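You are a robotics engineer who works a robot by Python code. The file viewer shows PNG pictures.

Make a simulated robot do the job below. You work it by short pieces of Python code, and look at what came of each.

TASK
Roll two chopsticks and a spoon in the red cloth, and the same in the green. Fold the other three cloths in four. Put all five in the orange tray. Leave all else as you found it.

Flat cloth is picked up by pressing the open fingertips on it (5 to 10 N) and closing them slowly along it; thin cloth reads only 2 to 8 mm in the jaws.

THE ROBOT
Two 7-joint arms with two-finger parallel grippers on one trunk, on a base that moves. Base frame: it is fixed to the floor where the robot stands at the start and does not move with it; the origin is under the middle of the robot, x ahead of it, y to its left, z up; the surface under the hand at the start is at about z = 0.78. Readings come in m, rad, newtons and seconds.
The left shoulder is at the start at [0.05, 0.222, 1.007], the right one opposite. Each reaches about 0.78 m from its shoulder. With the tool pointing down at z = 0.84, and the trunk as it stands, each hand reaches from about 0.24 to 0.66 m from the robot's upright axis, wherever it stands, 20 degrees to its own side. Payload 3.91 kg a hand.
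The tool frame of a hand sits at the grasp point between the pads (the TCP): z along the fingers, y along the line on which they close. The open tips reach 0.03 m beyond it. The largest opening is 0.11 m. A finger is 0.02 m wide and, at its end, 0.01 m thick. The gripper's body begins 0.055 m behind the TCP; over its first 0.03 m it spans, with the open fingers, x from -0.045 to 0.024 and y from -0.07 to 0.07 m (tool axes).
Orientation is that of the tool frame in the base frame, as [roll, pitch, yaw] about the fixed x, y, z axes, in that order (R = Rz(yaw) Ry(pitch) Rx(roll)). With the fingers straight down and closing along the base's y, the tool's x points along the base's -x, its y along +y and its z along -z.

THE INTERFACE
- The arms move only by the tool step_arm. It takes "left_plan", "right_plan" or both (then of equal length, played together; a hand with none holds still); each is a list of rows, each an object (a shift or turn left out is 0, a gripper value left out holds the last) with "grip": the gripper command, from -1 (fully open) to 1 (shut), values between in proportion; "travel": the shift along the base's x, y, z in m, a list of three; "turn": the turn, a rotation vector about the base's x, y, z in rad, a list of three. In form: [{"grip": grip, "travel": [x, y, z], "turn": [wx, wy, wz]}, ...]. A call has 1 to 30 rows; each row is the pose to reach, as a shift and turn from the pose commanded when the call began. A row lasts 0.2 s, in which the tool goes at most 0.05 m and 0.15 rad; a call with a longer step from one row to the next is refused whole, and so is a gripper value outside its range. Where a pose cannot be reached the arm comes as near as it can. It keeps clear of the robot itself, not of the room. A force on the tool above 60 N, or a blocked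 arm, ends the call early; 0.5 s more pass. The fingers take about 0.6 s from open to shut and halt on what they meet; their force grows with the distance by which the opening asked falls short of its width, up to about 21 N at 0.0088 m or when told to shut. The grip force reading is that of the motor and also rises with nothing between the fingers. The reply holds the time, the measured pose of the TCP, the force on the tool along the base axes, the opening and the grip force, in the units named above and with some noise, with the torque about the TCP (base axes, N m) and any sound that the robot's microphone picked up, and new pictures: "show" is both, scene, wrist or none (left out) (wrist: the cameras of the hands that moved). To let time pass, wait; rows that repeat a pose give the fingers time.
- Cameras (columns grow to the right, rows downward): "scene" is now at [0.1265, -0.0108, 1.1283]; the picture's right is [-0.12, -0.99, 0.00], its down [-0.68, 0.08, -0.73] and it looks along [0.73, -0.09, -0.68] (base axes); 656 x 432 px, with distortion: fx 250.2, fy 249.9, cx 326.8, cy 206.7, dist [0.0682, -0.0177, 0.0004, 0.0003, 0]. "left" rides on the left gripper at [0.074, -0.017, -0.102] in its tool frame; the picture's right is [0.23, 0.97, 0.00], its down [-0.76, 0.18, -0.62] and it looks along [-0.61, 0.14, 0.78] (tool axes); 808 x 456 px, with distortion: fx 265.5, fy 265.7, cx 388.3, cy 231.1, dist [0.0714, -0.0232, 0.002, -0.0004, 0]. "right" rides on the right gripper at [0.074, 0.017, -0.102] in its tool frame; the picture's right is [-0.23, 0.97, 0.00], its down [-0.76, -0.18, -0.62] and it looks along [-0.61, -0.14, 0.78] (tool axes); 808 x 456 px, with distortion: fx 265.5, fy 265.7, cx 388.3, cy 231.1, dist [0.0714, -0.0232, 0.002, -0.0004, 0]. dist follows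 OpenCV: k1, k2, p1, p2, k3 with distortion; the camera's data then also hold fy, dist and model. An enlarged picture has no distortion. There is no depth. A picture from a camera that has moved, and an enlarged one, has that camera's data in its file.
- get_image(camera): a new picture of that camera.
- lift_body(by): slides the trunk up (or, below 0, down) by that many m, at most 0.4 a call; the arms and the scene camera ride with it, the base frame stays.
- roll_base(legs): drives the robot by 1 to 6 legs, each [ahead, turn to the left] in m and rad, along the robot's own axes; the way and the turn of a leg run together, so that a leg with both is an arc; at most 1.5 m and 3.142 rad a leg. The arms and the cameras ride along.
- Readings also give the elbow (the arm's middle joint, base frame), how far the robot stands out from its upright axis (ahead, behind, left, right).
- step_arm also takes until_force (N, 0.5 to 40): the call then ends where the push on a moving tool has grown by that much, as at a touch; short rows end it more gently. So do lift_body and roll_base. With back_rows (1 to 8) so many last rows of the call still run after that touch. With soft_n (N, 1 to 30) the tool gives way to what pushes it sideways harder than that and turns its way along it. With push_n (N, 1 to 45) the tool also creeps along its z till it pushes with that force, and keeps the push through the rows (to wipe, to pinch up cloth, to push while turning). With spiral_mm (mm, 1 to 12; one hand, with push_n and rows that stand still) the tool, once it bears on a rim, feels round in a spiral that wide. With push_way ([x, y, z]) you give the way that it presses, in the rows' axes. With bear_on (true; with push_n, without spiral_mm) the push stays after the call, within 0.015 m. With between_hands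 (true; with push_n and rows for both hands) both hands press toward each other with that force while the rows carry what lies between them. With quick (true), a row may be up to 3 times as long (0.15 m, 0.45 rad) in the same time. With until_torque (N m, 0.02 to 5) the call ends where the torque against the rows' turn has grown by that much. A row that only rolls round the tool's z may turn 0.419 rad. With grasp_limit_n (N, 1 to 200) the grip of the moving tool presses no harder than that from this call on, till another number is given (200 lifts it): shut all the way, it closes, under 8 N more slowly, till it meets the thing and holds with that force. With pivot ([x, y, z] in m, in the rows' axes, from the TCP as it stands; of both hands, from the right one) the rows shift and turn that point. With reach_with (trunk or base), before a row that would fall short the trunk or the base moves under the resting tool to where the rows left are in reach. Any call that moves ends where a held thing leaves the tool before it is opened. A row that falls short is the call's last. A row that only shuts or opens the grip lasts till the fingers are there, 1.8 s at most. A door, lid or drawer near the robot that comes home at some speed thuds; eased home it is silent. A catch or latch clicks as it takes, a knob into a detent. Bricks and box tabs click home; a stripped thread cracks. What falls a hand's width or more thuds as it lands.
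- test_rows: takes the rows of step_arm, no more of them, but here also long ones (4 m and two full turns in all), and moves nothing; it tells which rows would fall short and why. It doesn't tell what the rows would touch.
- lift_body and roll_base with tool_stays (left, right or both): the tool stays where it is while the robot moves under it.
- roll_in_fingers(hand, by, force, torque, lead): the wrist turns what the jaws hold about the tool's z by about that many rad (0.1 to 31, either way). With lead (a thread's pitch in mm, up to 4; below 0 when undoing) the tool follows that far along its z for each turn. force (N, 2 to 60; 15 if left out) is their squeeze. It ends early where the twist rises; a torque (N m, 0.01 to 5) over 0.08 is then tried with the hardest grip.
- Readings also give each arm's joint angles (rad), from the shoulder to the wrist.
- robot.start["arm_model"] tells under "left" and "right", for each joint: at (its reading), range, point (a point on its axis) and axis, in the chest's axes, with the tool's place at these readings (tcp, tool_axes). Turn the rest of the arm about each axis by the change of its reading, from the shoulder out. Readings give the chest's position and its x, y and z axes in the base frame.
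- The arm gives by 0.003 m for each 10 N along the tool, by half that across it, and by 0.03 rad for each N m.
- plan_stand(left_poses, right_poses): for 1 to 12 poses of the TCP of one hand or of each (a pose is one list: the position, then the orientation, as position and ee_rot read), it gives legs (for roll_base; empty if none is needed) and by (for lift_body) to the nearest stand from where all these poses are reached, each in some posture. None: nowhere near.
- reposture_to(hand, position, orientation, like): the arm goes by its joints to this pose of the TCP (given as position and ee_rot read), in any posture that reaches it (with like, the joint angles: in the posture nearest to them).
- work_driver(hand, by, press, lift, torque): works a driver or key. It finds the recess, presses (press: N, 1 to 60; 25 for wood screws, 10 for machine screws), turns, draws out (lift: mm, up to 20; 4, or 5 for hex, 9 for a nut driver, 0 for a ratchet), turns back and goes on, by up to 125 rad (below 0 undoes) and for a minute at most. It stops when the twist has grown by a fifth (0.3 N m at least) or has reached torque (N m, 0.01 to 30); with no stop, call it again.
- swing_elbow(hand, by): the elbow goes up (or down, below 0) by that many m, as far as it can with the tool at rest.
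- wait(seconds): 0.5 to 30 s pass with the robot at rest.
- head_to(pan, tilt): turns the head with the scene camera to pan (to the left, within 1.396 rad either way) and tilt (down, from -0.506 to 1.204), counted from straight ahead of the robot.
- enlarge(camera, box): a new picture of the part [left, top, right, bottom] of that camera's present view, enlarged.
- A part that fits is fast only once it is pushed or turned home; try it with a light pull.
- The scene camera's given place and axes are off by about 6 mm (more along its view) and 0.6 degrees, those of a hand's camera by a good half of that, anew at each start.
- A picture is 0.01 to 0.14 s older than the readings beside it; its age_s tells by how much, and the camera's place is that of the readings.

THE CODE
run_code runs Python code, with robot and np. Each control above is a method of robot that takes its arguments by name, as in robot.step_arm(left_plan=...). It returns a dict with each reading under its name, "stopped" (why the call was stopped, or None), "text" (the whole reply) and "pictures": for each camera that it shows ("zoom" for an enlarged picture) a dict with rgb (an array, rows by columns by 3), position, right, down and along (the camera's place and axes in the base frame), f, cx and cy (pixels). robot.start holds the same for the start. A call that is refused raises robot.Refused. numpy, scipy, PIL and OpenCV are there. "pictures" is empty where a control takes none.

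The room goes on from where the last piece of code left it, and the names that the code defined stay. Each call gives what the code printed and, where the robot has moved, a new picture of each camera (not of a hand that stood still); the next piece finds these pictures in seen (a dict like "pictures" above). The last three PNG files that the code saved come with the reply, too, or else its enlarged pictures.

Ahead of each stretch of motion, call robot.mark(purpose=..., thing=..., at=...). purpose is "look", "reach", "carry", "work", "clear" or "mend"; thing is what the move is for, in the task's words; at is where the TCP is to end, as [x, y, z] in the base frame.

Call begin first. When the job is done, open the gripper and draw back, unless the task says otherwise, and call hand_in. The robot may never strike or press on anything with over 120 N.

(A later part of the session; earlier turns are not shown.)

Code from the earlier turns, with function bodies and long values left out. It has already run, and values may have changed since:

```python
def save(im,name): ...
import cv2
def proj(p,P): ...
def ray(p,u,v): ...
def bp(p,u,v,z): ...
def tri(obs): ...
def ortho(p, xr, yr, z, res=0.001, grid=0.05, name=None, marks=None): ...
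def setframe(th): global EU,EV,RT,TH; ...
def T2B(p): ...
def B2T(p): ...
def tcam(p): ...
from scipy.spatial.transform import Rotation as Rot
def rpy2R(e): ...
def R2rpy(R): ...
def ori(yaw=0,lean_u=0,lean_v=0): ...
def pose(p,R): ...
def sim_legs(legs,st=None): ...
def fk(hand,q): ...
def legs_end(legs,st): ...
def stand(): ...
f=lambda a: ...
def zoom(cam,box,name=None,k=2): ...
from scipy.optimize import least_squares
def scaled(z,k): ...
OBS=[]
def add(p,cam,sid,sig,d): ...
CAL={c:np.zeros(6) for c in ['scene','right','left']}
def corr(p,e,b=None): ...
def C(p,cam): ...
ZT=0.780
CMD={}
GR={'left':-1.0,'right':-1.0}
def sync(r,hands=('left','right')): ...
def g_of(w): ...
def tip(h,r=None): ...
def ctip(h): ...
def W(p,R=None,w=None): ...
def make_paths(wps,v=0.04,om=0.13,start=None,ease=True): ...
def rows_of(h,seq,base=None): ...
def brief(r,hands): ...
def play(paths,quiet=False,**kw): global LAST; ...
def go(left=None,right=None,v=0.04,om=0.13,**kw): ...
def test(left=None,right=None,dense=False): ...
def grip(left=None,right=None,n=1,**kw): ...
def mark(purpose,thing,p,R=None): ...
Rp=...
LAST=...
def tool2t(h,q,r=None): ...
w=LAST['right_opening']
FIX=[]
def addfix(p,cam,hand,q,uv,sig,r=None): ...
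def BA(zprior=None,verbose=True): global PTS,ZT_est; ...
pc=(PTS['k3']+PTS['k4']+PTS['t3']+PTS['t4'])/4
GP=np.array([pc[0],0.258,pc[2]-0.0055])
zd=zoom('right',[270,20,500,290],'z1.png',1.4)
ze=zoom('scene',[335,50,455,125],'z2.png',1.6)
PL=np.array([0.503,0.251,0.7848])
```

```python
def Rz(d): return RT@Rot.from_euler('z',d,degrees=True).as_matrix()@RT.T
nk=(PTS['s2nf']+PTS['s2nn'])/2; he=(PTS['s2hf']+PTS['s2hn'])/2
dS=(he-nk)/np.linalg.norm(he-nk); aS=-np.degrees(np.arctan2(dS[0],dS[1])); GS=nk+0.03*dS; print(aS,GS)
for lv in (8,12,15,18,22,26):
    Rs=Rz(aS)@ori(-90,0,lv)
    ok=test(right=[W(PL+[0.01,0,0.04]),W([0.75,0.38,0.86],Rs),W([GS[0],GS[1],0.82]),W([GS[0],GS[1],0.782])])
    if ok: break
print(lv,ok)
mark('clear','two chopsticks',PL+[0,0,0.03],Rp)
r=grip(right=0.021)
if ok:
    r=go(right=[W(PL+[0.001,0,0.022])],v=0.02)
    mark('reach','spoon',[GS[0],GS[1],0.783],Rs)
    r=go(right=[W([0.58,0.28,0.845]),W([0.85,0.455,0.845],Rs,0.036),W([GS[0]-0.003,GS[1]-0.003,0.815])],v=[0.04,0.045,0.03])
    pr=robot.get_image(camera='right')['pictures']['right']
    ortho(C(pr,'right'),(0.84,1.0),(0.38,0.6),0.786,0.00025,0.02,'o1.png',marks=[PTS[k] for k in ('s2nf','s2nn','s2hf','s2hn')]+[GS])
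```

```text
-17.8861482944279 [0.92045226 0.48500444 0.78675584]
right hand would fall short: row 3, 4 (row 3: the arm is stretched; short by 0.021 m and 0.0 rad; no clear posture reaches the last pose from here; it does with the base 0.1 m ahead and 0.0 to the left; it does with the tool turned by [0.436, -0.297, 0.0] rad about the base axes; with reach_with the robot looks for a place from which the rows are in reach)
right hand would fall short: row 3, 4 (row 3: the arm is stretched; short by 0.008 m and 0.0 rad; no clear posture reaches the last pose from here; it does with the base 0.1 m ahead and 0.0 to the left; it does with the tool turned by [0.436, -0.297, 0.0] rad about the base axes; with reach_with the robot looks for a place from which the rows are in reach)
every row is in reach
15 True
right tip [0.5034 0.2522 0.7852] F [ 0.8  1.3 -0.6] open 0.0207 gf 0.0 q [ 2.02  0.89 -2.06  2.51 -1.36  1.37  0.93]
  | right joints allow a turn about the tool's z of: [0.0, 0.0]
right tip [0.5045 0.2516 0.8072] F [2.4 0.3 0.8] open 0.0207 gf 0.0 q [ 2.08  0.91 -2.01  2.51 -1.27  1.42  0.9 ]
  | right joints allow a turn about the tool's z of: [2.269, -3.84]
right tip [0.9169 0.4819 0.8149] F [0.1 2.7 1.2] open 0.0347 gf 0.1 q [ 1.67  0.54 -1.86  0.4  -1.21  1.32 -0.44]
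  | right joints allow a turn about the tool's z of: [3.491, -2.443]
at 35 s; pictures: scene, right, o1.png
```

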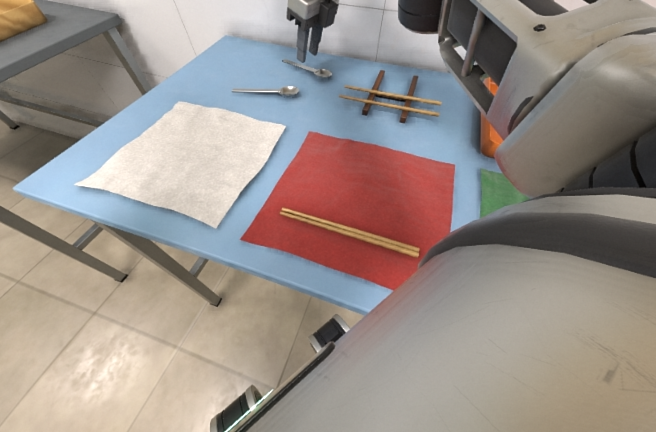

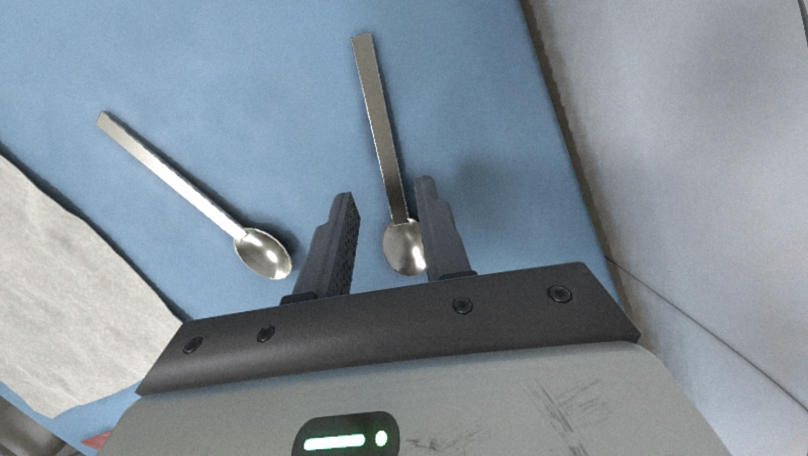

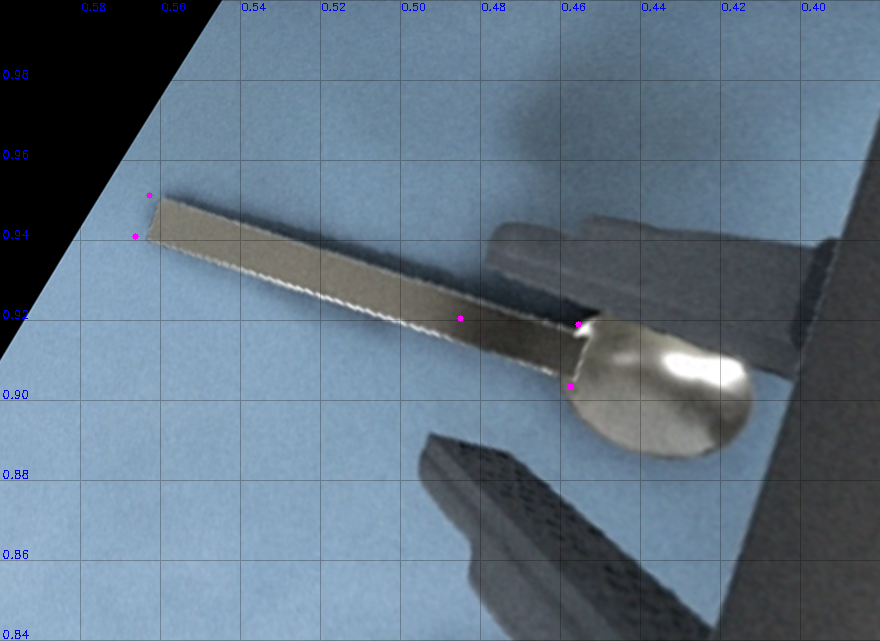

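```python
r=go(right=[W([GS[0],GS[1],0.789])],v=0.02,quiet=True)
r=go(right=[W([GS[0],GS[1],0.779])],v=0.002,until_force=5)
print(r['stopped'],tip('right'))
```

```text
STOPPED stopped in row 7 (right hand): the force on the tool changed by as much as was asked; the commanded pose now lies on the row's line, as far along as the tool got
right tip [0.9211 0.4846 0.7825] F [-0.4  1.6  0. ] open 0.0347 gf 0.1 q [ 1.58  0.47 -1.83  0.25 -1.19  1.29 -0.52]
  | right joints allow a turn about the tool's z of: [3.491, -2.443] / stopped in row 7 (right hand): the force on the tool changed by as much as was asked; the commanded pose now lies on the row's line, as far along as the tool got
stopped in row 7 (right hand): the force on the tool changed by as much as was asked; the commanded pose now lies on the row's line, as far along as the tool got [0.92107736 0.48463566 0.7825083 ]
at 38 s; pictures: scene, right
```

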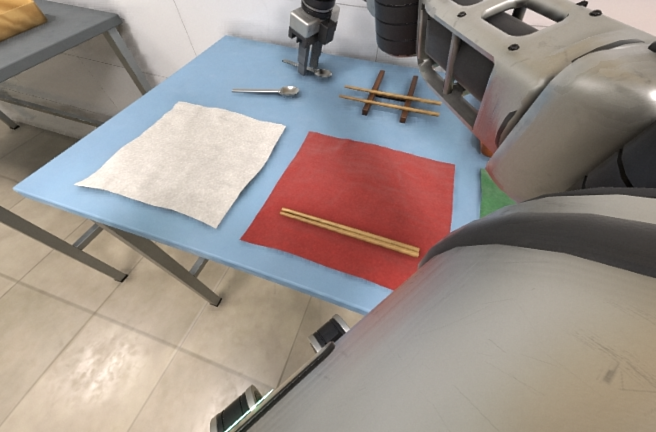

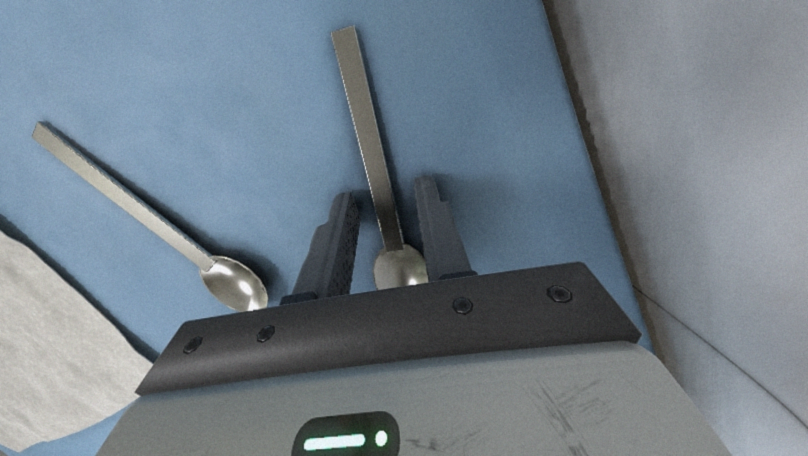

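```python
mark('work','spoon',tip('right'),Rs)
p0=ctip('right'); 
r=play({'right':[(CMD['right'][0]+[0,0,0.0005],CMD['right'][1],1.0)]},grasp_limit_n=12)
SPZ=tip('right')[2]-ZT; print('tip over table',SPZ)
def rel(x,y,z,st=None):
    u,v,h=stand() if st is None else st
    return np.array([u+x*np.cos(h)-y*np.sin(h),v+x*np.sin(h)+y*np.cos(h),z])
hd=np.degrees(stand()[2])
Rsp=ori(-90,0,15)
wr=[W(p0+[-0.002,-0.003,0.03]),W([0.82,0.45,0.87]),W(rel(0.44,0.02,0.87),Rz(hd)@Rsp)]
wl=[W(ctip('left')+[0,0,0.0]),W(rel(0.40,0.27,0.90),Rz(hd)@ori(30)),W(rel(0.36,0.37,0.89),Rz(hd)@ori(90),0.04)]
ok=test(left=wl,right=wr)
if ok and 0.009<r['right_opening']<0.016:
    mark('carry','spoon',wr[-1][0],wr[-1][1])
    r=go(left=wl,right=wr,v=[0.015,0.04,0.045])
```

```text
right tip [0.921  0.4855 0.7827] F [1.8 1.6 0.8] open 0.0115 gf 9.6 q [ 1.58  0.46 -1.83  0.23 -1.19  1.3  -0.52]
  | right joints allow a turn about the tool's z of: [3.491, -2.443]
tip over table 0.0027083030612767844
every row is in reach
left tip [0.1115 0.6684 0.89  ] F [-0.2  0.2  0. ] open 0.0403 gf 0.0 q [ 1.97  1.38 -1.66  1.96 -1.38  1.82 -0.96]
right tip [0.4464 0.5418 0.8695] F [1.2 4.3 1.4] open 0.0112 gf 12.6 q [ 1.86  0.34 -1.71  1.59 -1.2   1.28 -0.36]
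  | left joints allow a turn about the tool's z of: [1.92, -3.84] / right joints allow a turn about the tool's z of: [4.014, -2.618]
at 44 s; pictures: scene, right, left
```

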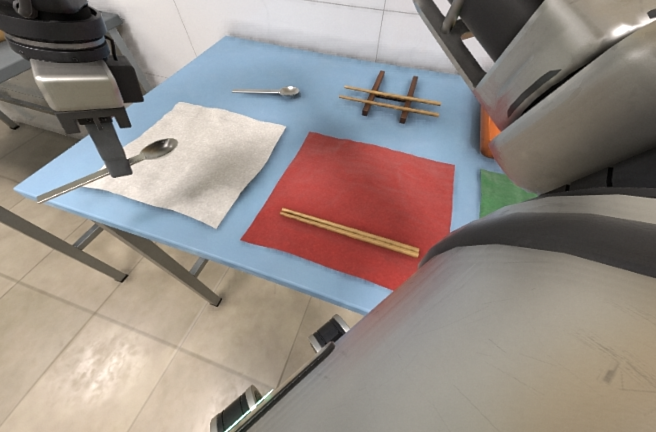

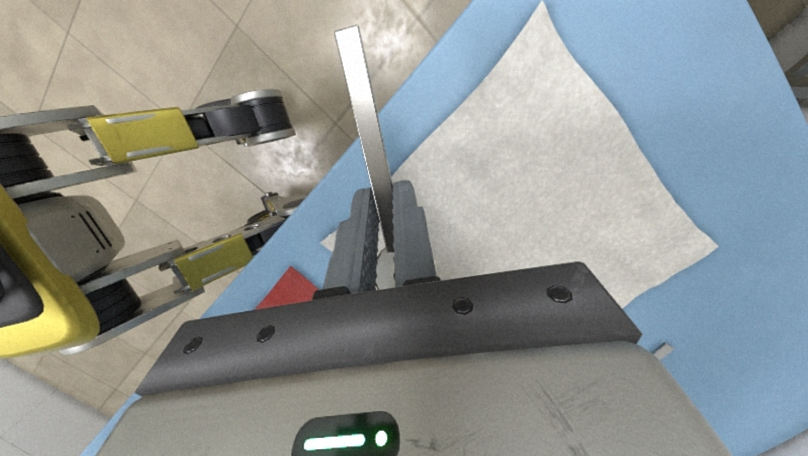

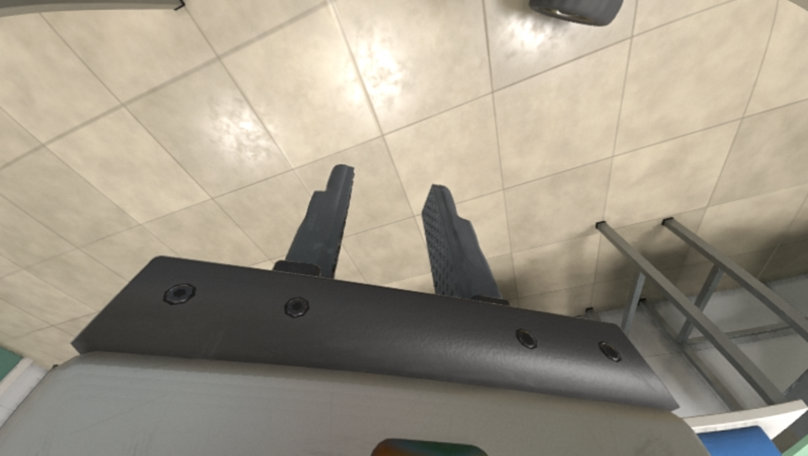

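```python
st=stand(); legs=[[-0.09,float(-st[2])]]; print(sim_legs(legs))
def drive(legs,**kw):
    global LAST
    r=robot.roll_base(legs=[[float(a),float(t)] for a,t in legs],**kw); LAST=r; sync(r); print('stand',np.round(stand(),3),'stopped',r['stopped']); return r
def head(pan,tilt):
    global LAST
    r=robot.head_to(pan=float(pan),tilt=float(tilt)); LAST=r; return r
def cam(c): return C(robot.get_image(camera=c)['pictures'][c],c)
mark('carry','spoon',[0.503,0.25,0.79],Rsp)
r=drive(legs)
r=head(0.0,0.85)
brief(r,['left','right'])
ortho(cam('scene'),(0.39,0.73),(0.08,0.43),0.786,0.0005,0.02,'o1.png')
```

```text
[(np.float64(0.145), np.float64(0.123), -0.0)]
stand [ 0.142  0.122 -0.025] stopped None
left tip [0.5141 0.4834 0.8901] F [-0.8  0.3  0.5] open 0.0403 gf 0.0 q [ 1.96  1.38 -1.66  1.96 -1.38  1.82 -0.96]
right tip [0.5852 0.1323 0.8698] F [0.8 0.5 1.4] open 0.0112 gf 12.1 q [ 1.87  0.34 -1.71  1.59 -1.2   1.29 -0.36]
at 49 s; pictures: scene, right, left, o1.png
```

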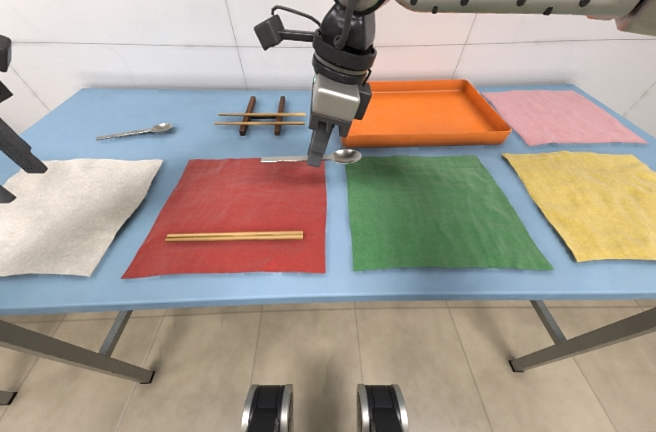

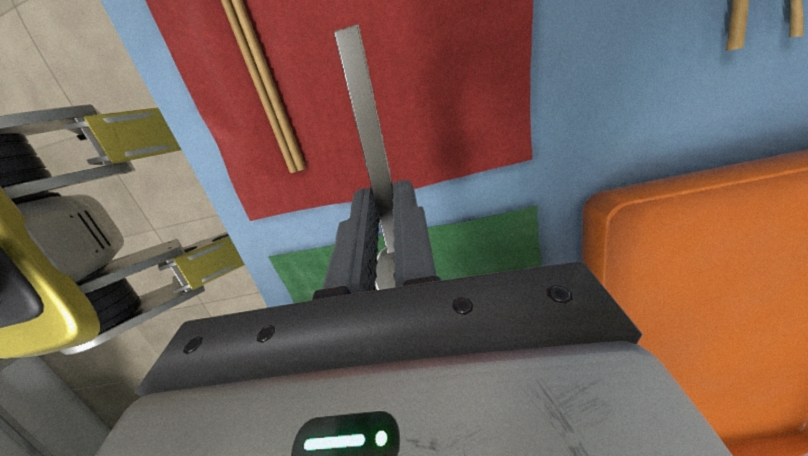

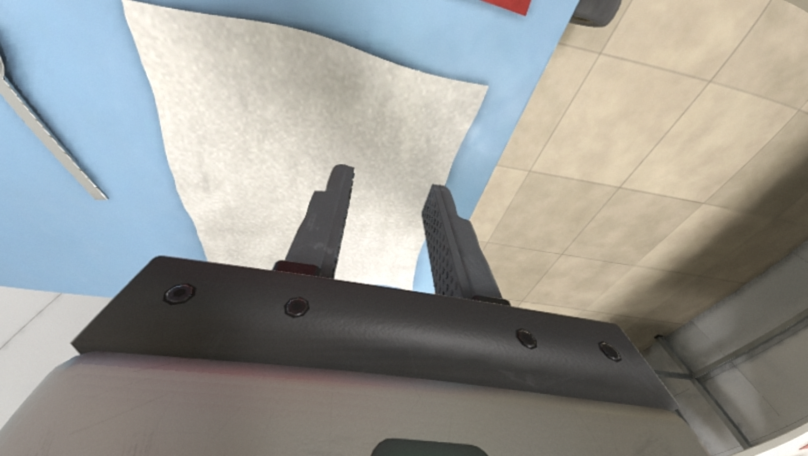

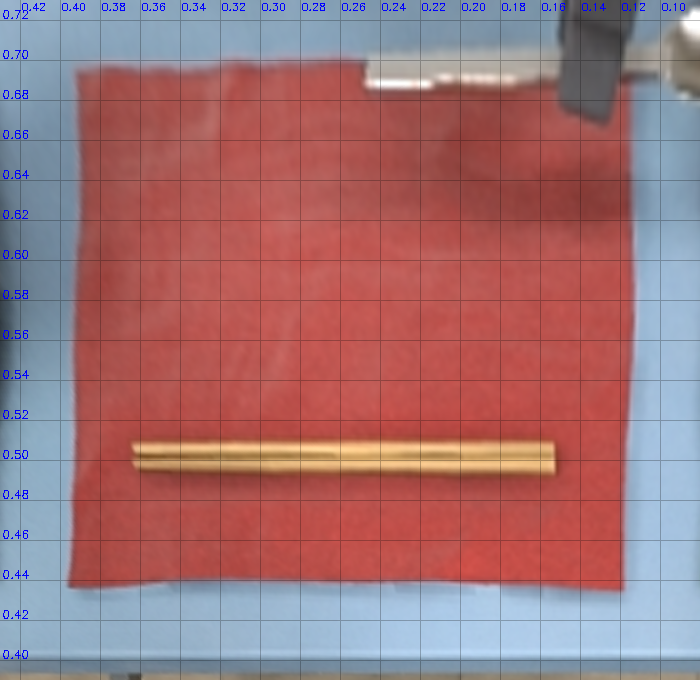

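```python
PS=np.array([0.502,0.254,0.794])
wr=[W([0.51,0.245,0.83],Rsp),W(PS+[0,0,0.012])]
if test(right=wr+[W(PS)]):
    r=go(right=wr,v=[0.04,0.02])
    pr=cam('right')
    ortho(pr,(0.46,0.55),(0.2,0.38),0.787,0.0002,0.01,'o1.png')
    ortho(pr,(0.46,0.55),(0.2,0.38),0.808,0.0002,0.01,'o2.png')
    ze=zoom('scene',[150,185,320,280],'z2.png',1.6)
```

```text
every row is in reach
right tip [0.502  0.2537 0.806 ] F [3.3 1.  0.5] open 0.0112 gf 12.2 q [ 1.81  0.   -1.77  1.63 -1.34  1.1  -0.01]
  | right joints allow a turn about the tool's z of: [3.665, -2.967]
at 50 s; pictures: scene, right, o1.png, o2.png, z2.png
```

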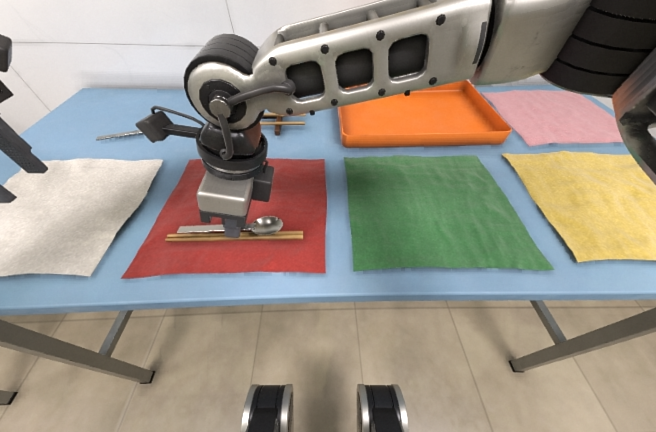

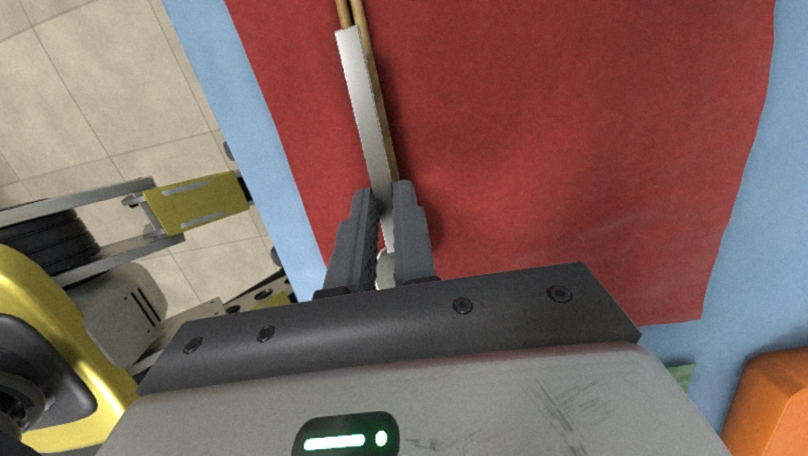

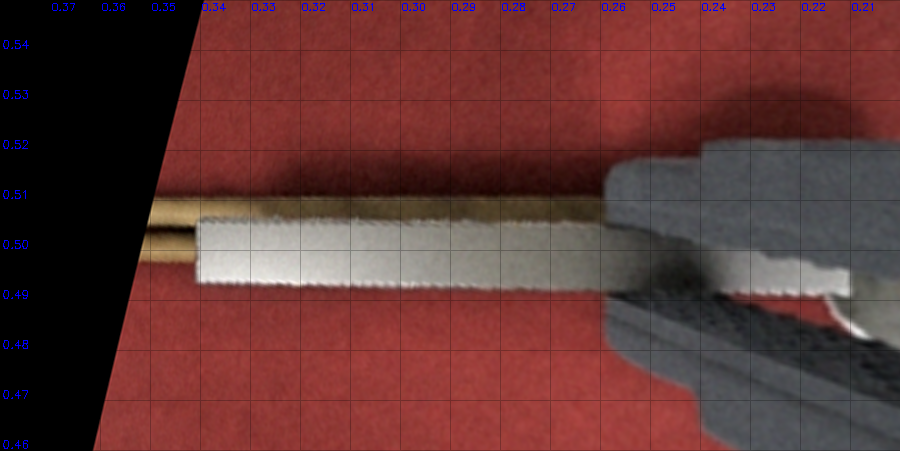

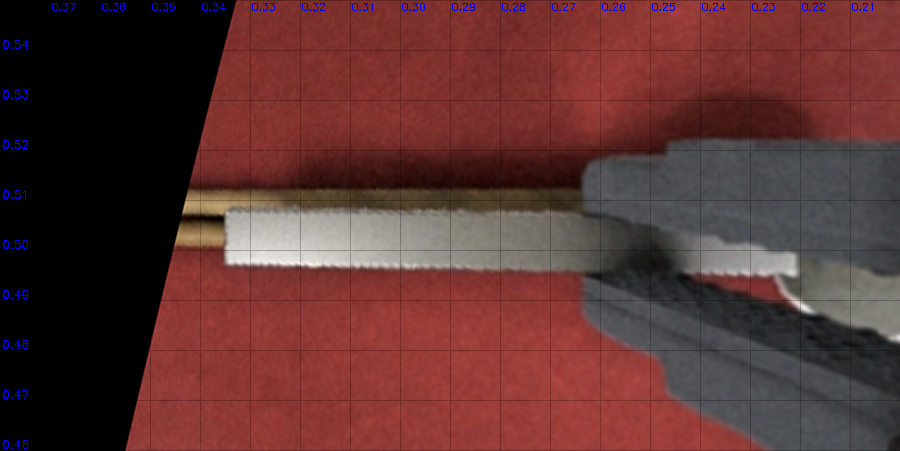

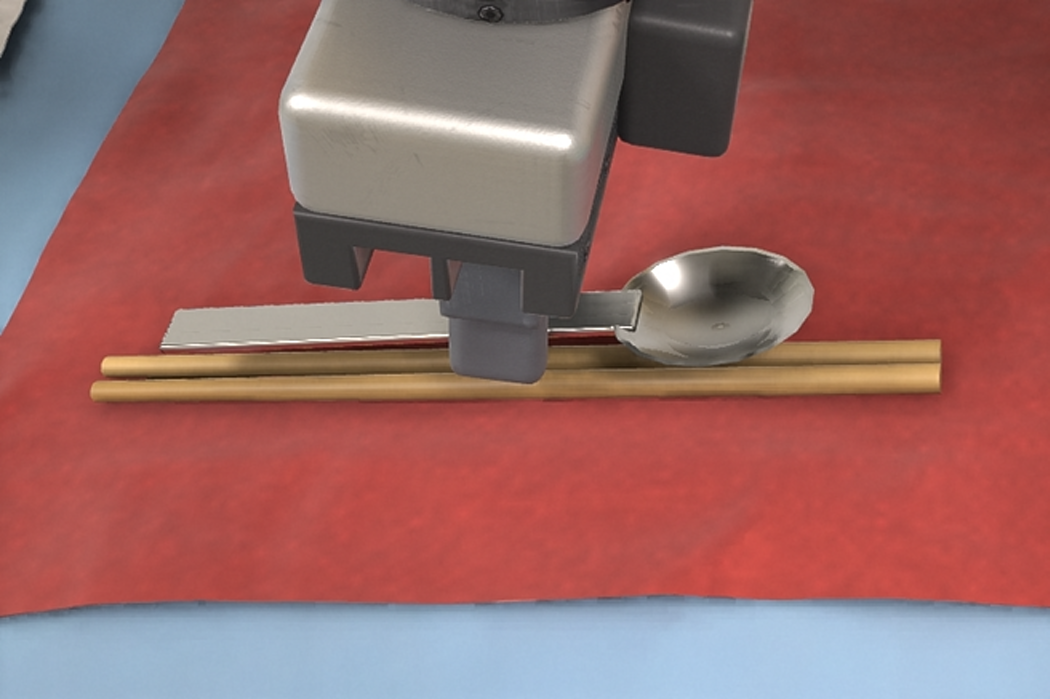

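```python
PS=np.array([0.5038,0.254,0.7935])
r=go(right=[W(PS)],v=0.008)
mark('clear','spoon',PS+[0,0,0.025],Rsp)
r=grip(right=0.022)
RL,RR=ori(90),ori(-90)
wr=[W(PS+[0,-0.004,0.025]),W([0.465,0.165,0.82],RR,0.024),W([0.458,0.143,0.797])]
wl=[W(ctip('left')+[-0.005,-0.005,-0.01]),W([0.465,0.395,0.83],RL,0.024),W([0.458,0.371,0.797])]
if test(left=wl,right=wr):
    mark('reach','near edge of the red cloth',[0.458,0.143,0.783],RR)
    r=go(left=wl,right=wr,v=[0.02,0.035,0.02])
    ze=zoom('scene',[110,170,340,300],'z2.png',1.6)
```

```text
right tip [0.5039 0.2537 0.7932] F [ 1.8 -0.9 -1.1] open 0.0112 gf 12.6 q [ 1.78 -0.   -1.78  1.62 -1.36  1.09 -0.01]
  | right joints allow a turn about the tool's z of: [3.665, -2.967]
right tip [0.5037 0.2538 0.793 ] F [ 1.9 -1.  -0.7] open 0.0221 gf 0.1 q [ 1.78 -0.   -1.79  1.62 -1.36  1.09 -0.01]
  | right joints allow a turn about the tool's z of: [3.665, -2.967]
every row is in reach
left tip [0.458  0.3705 0.7971] F [-0.7  0.2  0.6] open 0.0249 gf 0.1 q [ 1.79  1.26 -1.77  2.36 -1.52  1.53 -0.46]
right tip [0.4576 0.143  0.797 ] F [ 1.6 -0.5  0.9] open 0.0221 gf 0.0 q [ 1.92  0.15 -1.85  1.95 -1.32  1.24  0.11]
  | left joints allow a turn about the tool's z of: [2.443, -3.316] / right joints allow a turn about the tool's z of: [3.491, -3.142]
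at 54 s; pictures: scene, right, left, z2.png
```

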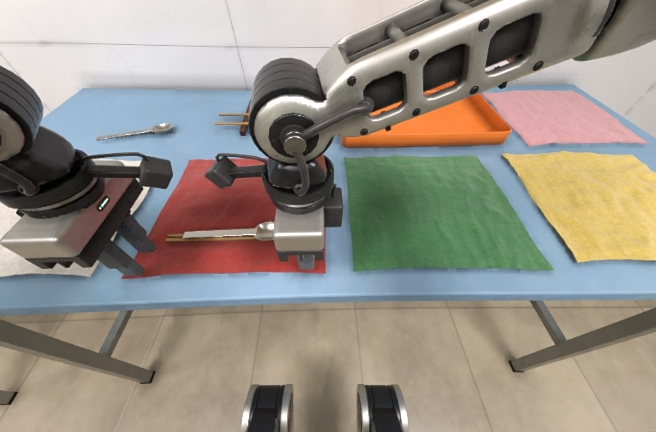

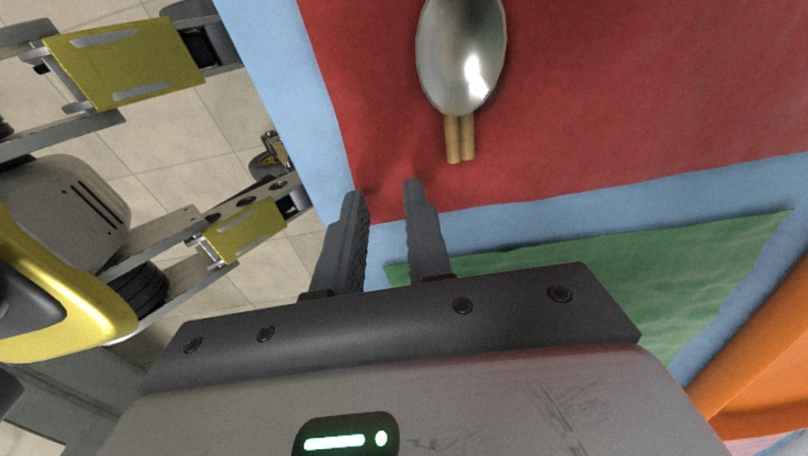

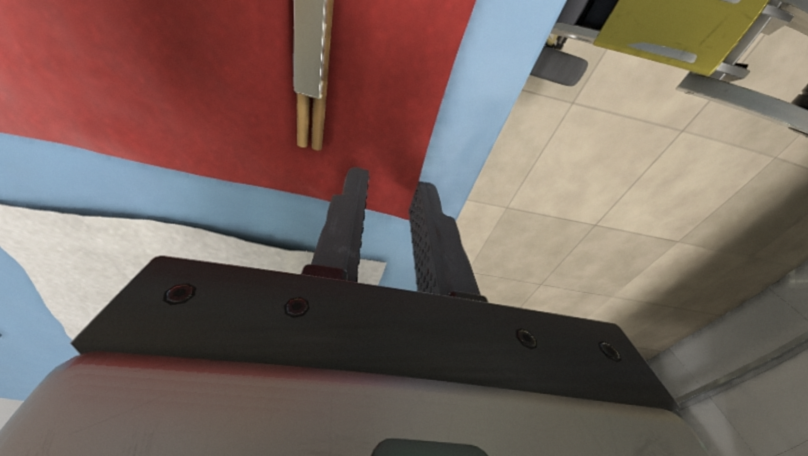

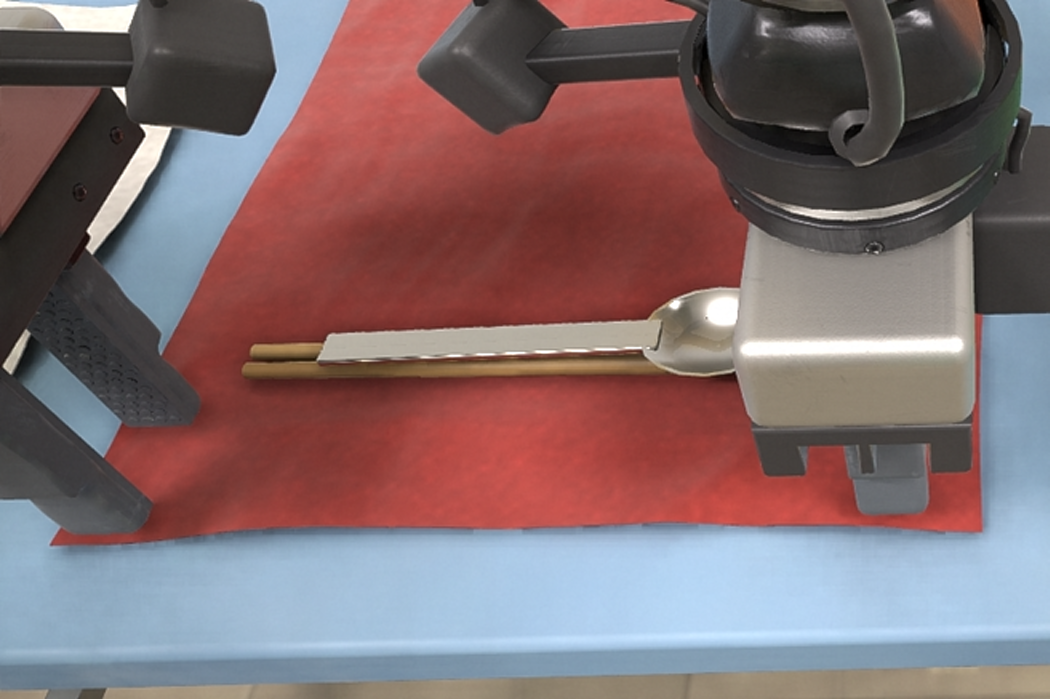

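```python
zl=zoom('left',[280,110,480,250],None,1.4); zr=zoom('right',[300,110,500,250],None,1.4)
def overlay(z,h,name):
    im=z['rgb'].copy(); w=LAST[h+'_opening']
    for sy in (-1,1):
        for sx in (-0.009,0.009):
            uv=proj(C(z,h),tool2t(h,[sx,sy*w/2,0.03])); cv2.circle(im,tuple(int(x) for x in uv),3,(0,255,255),-1);print(h,sx,sy,np.round(uv))
    save(im,name)
overlay(zl,'left','z1.png');overlay(zr,'right','z2.png')
a=ortho(C(P:=robot.get_image(camera='left')['pictures']['left'],'left'),(0.41,0.53),(0.29,0.42),0.782,0.0002,0.01)
b=ortho(cam('right'),(0.41,0.53),(0.10,0.23),0.782,0.0002,0.01)
save(np.hstack([a,b]),'o1.png')
```

```text
left -0.009 -1 [481. 400.]
left 0.009 -1 [508. 269.]
left -0.009 1 [676. 439.]
left 0.009 1 [717. 314.]
right -0.009 -1 [439. 480.]
right 0.009 -1 [400. 363.]
right -0.009 1 [603. 448.]
right 0.009 1 [575. 326.]
at 54 s; pictures: z1.png, z2.png, o1.png
```

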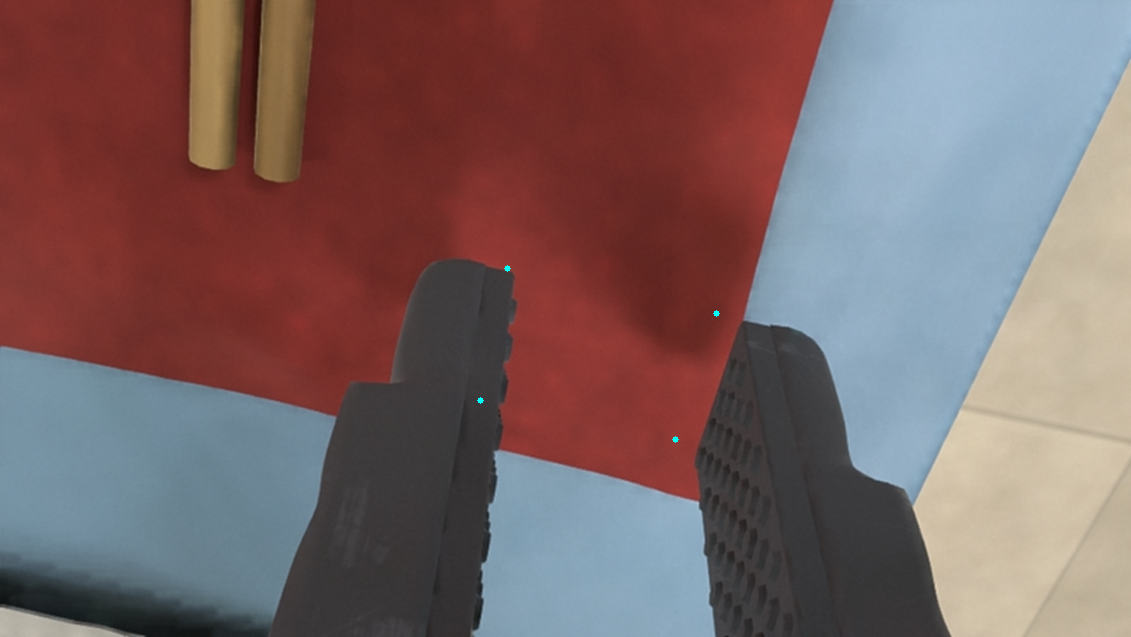

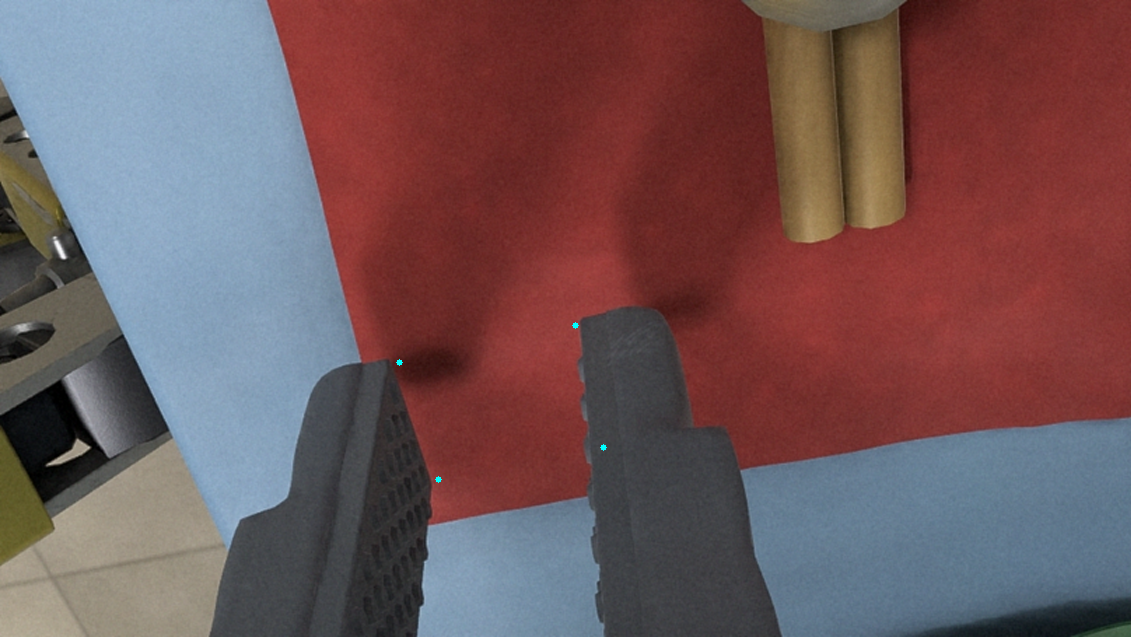

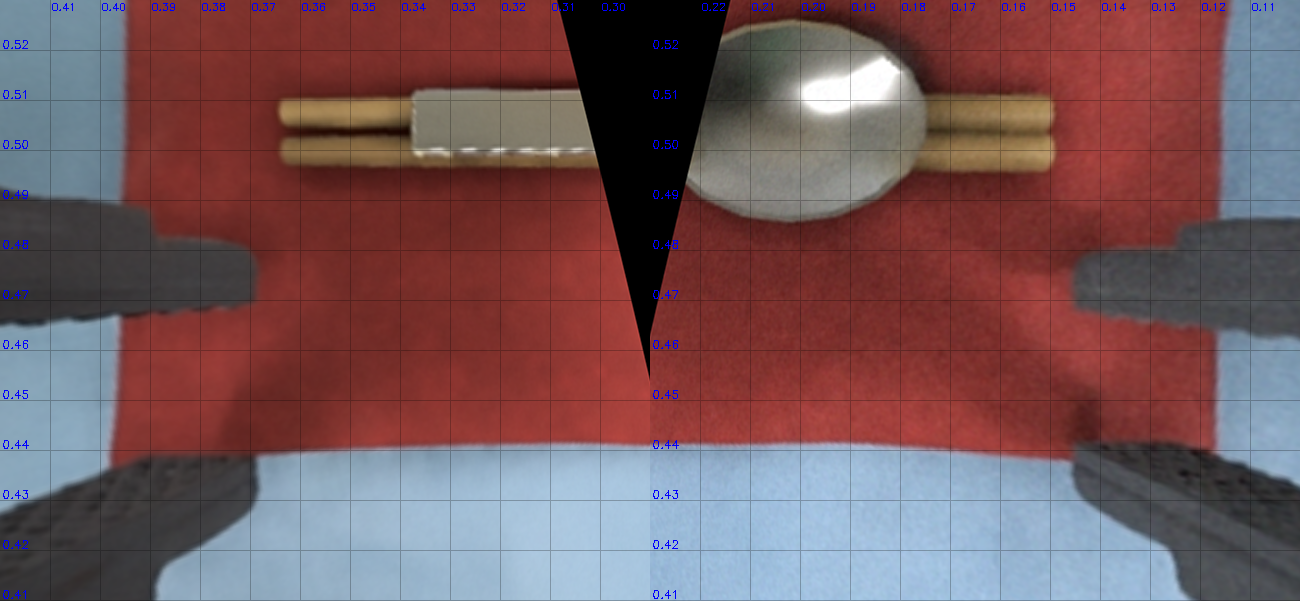

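```python
wL,wR=LAST['left_opening']+0.001,LAST['right_opening']+0.001
addfix(zl,'left','left',[0.009,-wL/2,0.03],(514,272),4);addfix(zl,'left','left',[0.009,wL/2,0.03],(743,321),4);addfix(zl,'left','left',[-0.009,wL/2,0.03],(698,455),5)
addfix(zr,'right','right',[0.009,-wR/2,0.03],(390,359),4);addfix(zr,'right','right',[0.009,wR/2,0.03],(581,318),4);addfix(zr,'right','right',[-0.009,-wR/2,0.03],(432,486),5)
BA(zprior=0.780,verbose=False)
F0={h:np.array(LAST[h+'_wrist_force']) for h in ('left','right')}
r=go(left=[W([0.4595,0.371,0.782])],right=[W([0.4555,0.143,0.782])],v=0.01)
mark('work','near edge of the red cloth',[0.467,0.143,0.781],RR)
def hold_rows(hands,n): return {h:[(CMD[h][0],CMD[h][1],GR[h])]*n for h in hands}
r=play(hold_rows(['left','right'],4),push_n=7)
print(r['text'])
```

```text
rms 0.5118253163556432 zt 0.7798648390502905
{'scene': array([-0.0003, -0.0002,  0.0055, -0.0011,  0.0056, -0.0016]), 'right': array([ 0.0026, -0.0024, -0.0034,  0.0079, -0.007 ,  0.0022]), 'left': array([-0.0017, -0.0013,  0.0057, -0.0009,  0.0019, -0.002 ])}
[[-0.0003 -0.0001  0.0001]
 [ 0.0003  0.0001 -0.0004]]
left tip [0.46   0.3714 0.7818] F [-0.7 -0.8  2.6] open 0.0249 gf 0.0 q [ 1.75  1.26 -1.79  2.35 -1.57  1.5  -0.46]
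right tip [0.455  0.1427 0.7815] F [ 1.7 -0.4  2.1] open 0.0221 gf 0.0 q [ 1.9   0.14 -1.88  1.96 -1.35  1.22  0.13]
  | left joints allow a turn about the tool's z of: [2.443, -3.316] / right joints allow a turn about the tool's z of: [3.491, -3.142]
left tip [0.46   0.3713 0.7812] F [-0.5 -0.3  7.6] open 0.0221 gf 0.1 q [ 1.75  1.26 -1.79  2.35 -1.57  1.49 -0.46]
right tip [0.4552 0.1427 0.7812] F [ 1.9 -0.7  6.6] open 0.0224 gf 0.5 q [ 1.9   0.14 -1.88  1.96 -1.36  1.22  0.13]
  | left joints allow a turn about the tool's z of: [2.443, -3.316] / right joints allow a turn about the tool's z of: [3.491, -3.142]
clock: 55.9
left_position: [0.5491, 0.2189, 0.8112]
left_ee_rot: [-3.138, -0.002, -1.869]
left_wrist_force: [-0.6, -0.1, 7.6]
left_mean force: [-0.75, -0.42, 5.24]
left_torque: [0.07, -0.14, 0.06]
left_opening: 0.0221
left_gripper_force: 0.1
left_joint angles: [1.747, 1.262, -1.789, 2.354, -1.569, 1.494, -0.459]
left_elbow: [0.483, 0.5, 1.022]
right_position: [0.477, 0.0018, 0.8112]
right_ee_rot: [-3.142, -0.002, 1.274]
right_wrist_force: [1.6, -1.2, 6.6]
right_mean force: [1.38, -0.95, 4.81]
right_torque: [0.12, 0.24, -0.03]
right_opening: 0.0224
right_gripper_force: 0.5
right_joint angles: [1.897, 0.143, -1.88, 1.958, -1.356, 1.215, 0.127]
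right_elbow: [0.412, -0.263, 1.097]
left joints allow a turn about the tool's z of: [2.443, -3.316]
right joints allow a turn about the tool's z of: [3.491, -3.142]
trunk travel left (down, up): [-0.249, 0.234]
robot x, y, heading: [0.1718, 0.0748, -0.326]
stands out: [0.39, 0.29, 0.56, 0.31]
chest position: [0.1739, 0.0762, 1.0071]
chest axes: [[0.948, -0.3182, 0.0005], [0.3182, 0.948, 0.0003], [-0.0006, -0.0001, 1.0]]
head pan, tilt: [0.0, 0.85]
stops so far: 1
at 56 s; pictures: scene, right, left
```

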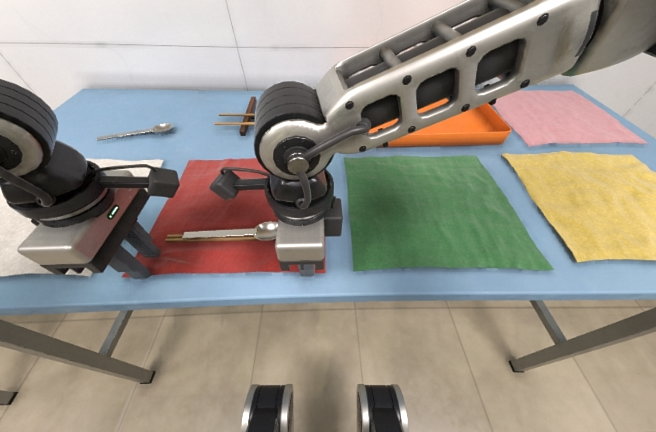

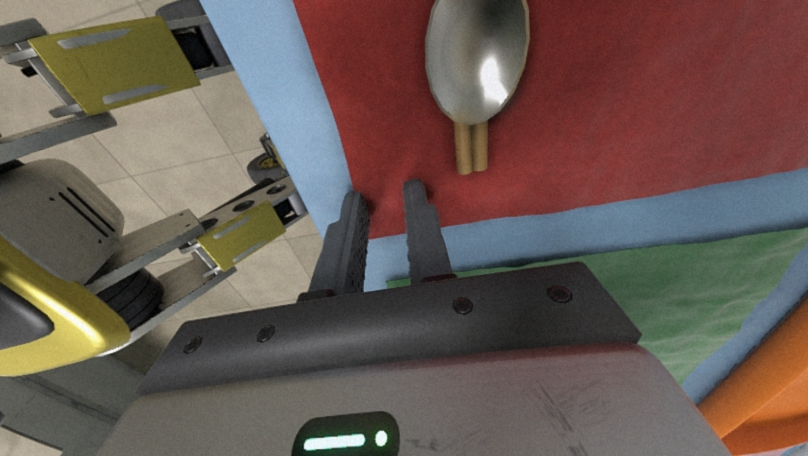

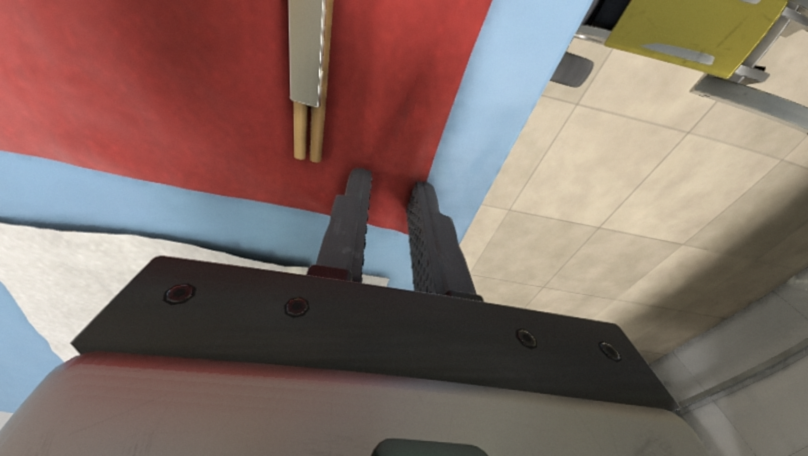

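```python
def sync_loaded(r,hands):
    for h in hands:
        R=rpy2R(r[h+'_ee_rot']); fz=max(0,r[h+'_wrist_force'][2])
        CMD[h]=(np.array(r[h+'_position'],float)-np.array([0,0,fz*0.0003]),R)
def pinch(hands,sweep,push=7,n=7,lim=12):
    """sweep: hand -> direction (table axes) in which the moving finger goes; the other finger stays"""
    paths={}
    for h in hands:
        w0=LAST[h+'_opening']; seq=[]
        ws=list(np.linspace(w0,0.0,n+1)[1:])+[0,0,0]
        for w in ws:
            d=T2B(np.array(sweep[h],float))*(w0-max(w,0.003))/2
            seq.append((CMD[h][0]+d,CMD[h][1],g_of(w)))
        paths[h]=seq
    r=play(paths,push_n=push,grasp_limit_n=lim); sync_loaded(r,hands); return r
sync_loaded(LAST,['left','right'])
r=pinch(['left','right'],{'left':[1,0,0],'right':[1,0,0]},n=6)
zl=zoom('left',[290,110,490,250],'z1.png',1.2); zr=zoom('right',[290,110,490,250],'z2.png',1.2)
ze=zoom('scene',[110,170,340,300],'z3.png',1.6)
```

```text
left tip [0.4685 0.3705 0.7812] F [-3.  -0.5  5.6] open 0.002 gf 12.7 q [ 1.74  1.24 -1.78  2.32 -1.57  1.49 -0.47]
right tip [0.4648 0.1433 0.7812] F [ 0.  -0.1  7.6] open 0.002 gf 12.9 q [ 1.89  0.14 -1.88  1.92 -1.35  1.23  0.1 ]
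  | left joints allow a turn about the tool's z of: [2.443, -3.316] / right joints allow a turn about the tool's z of: [3.491, -3.142]
at 58 s; pictures: scene, right, left, z1.png, z2.png, z3.png
```

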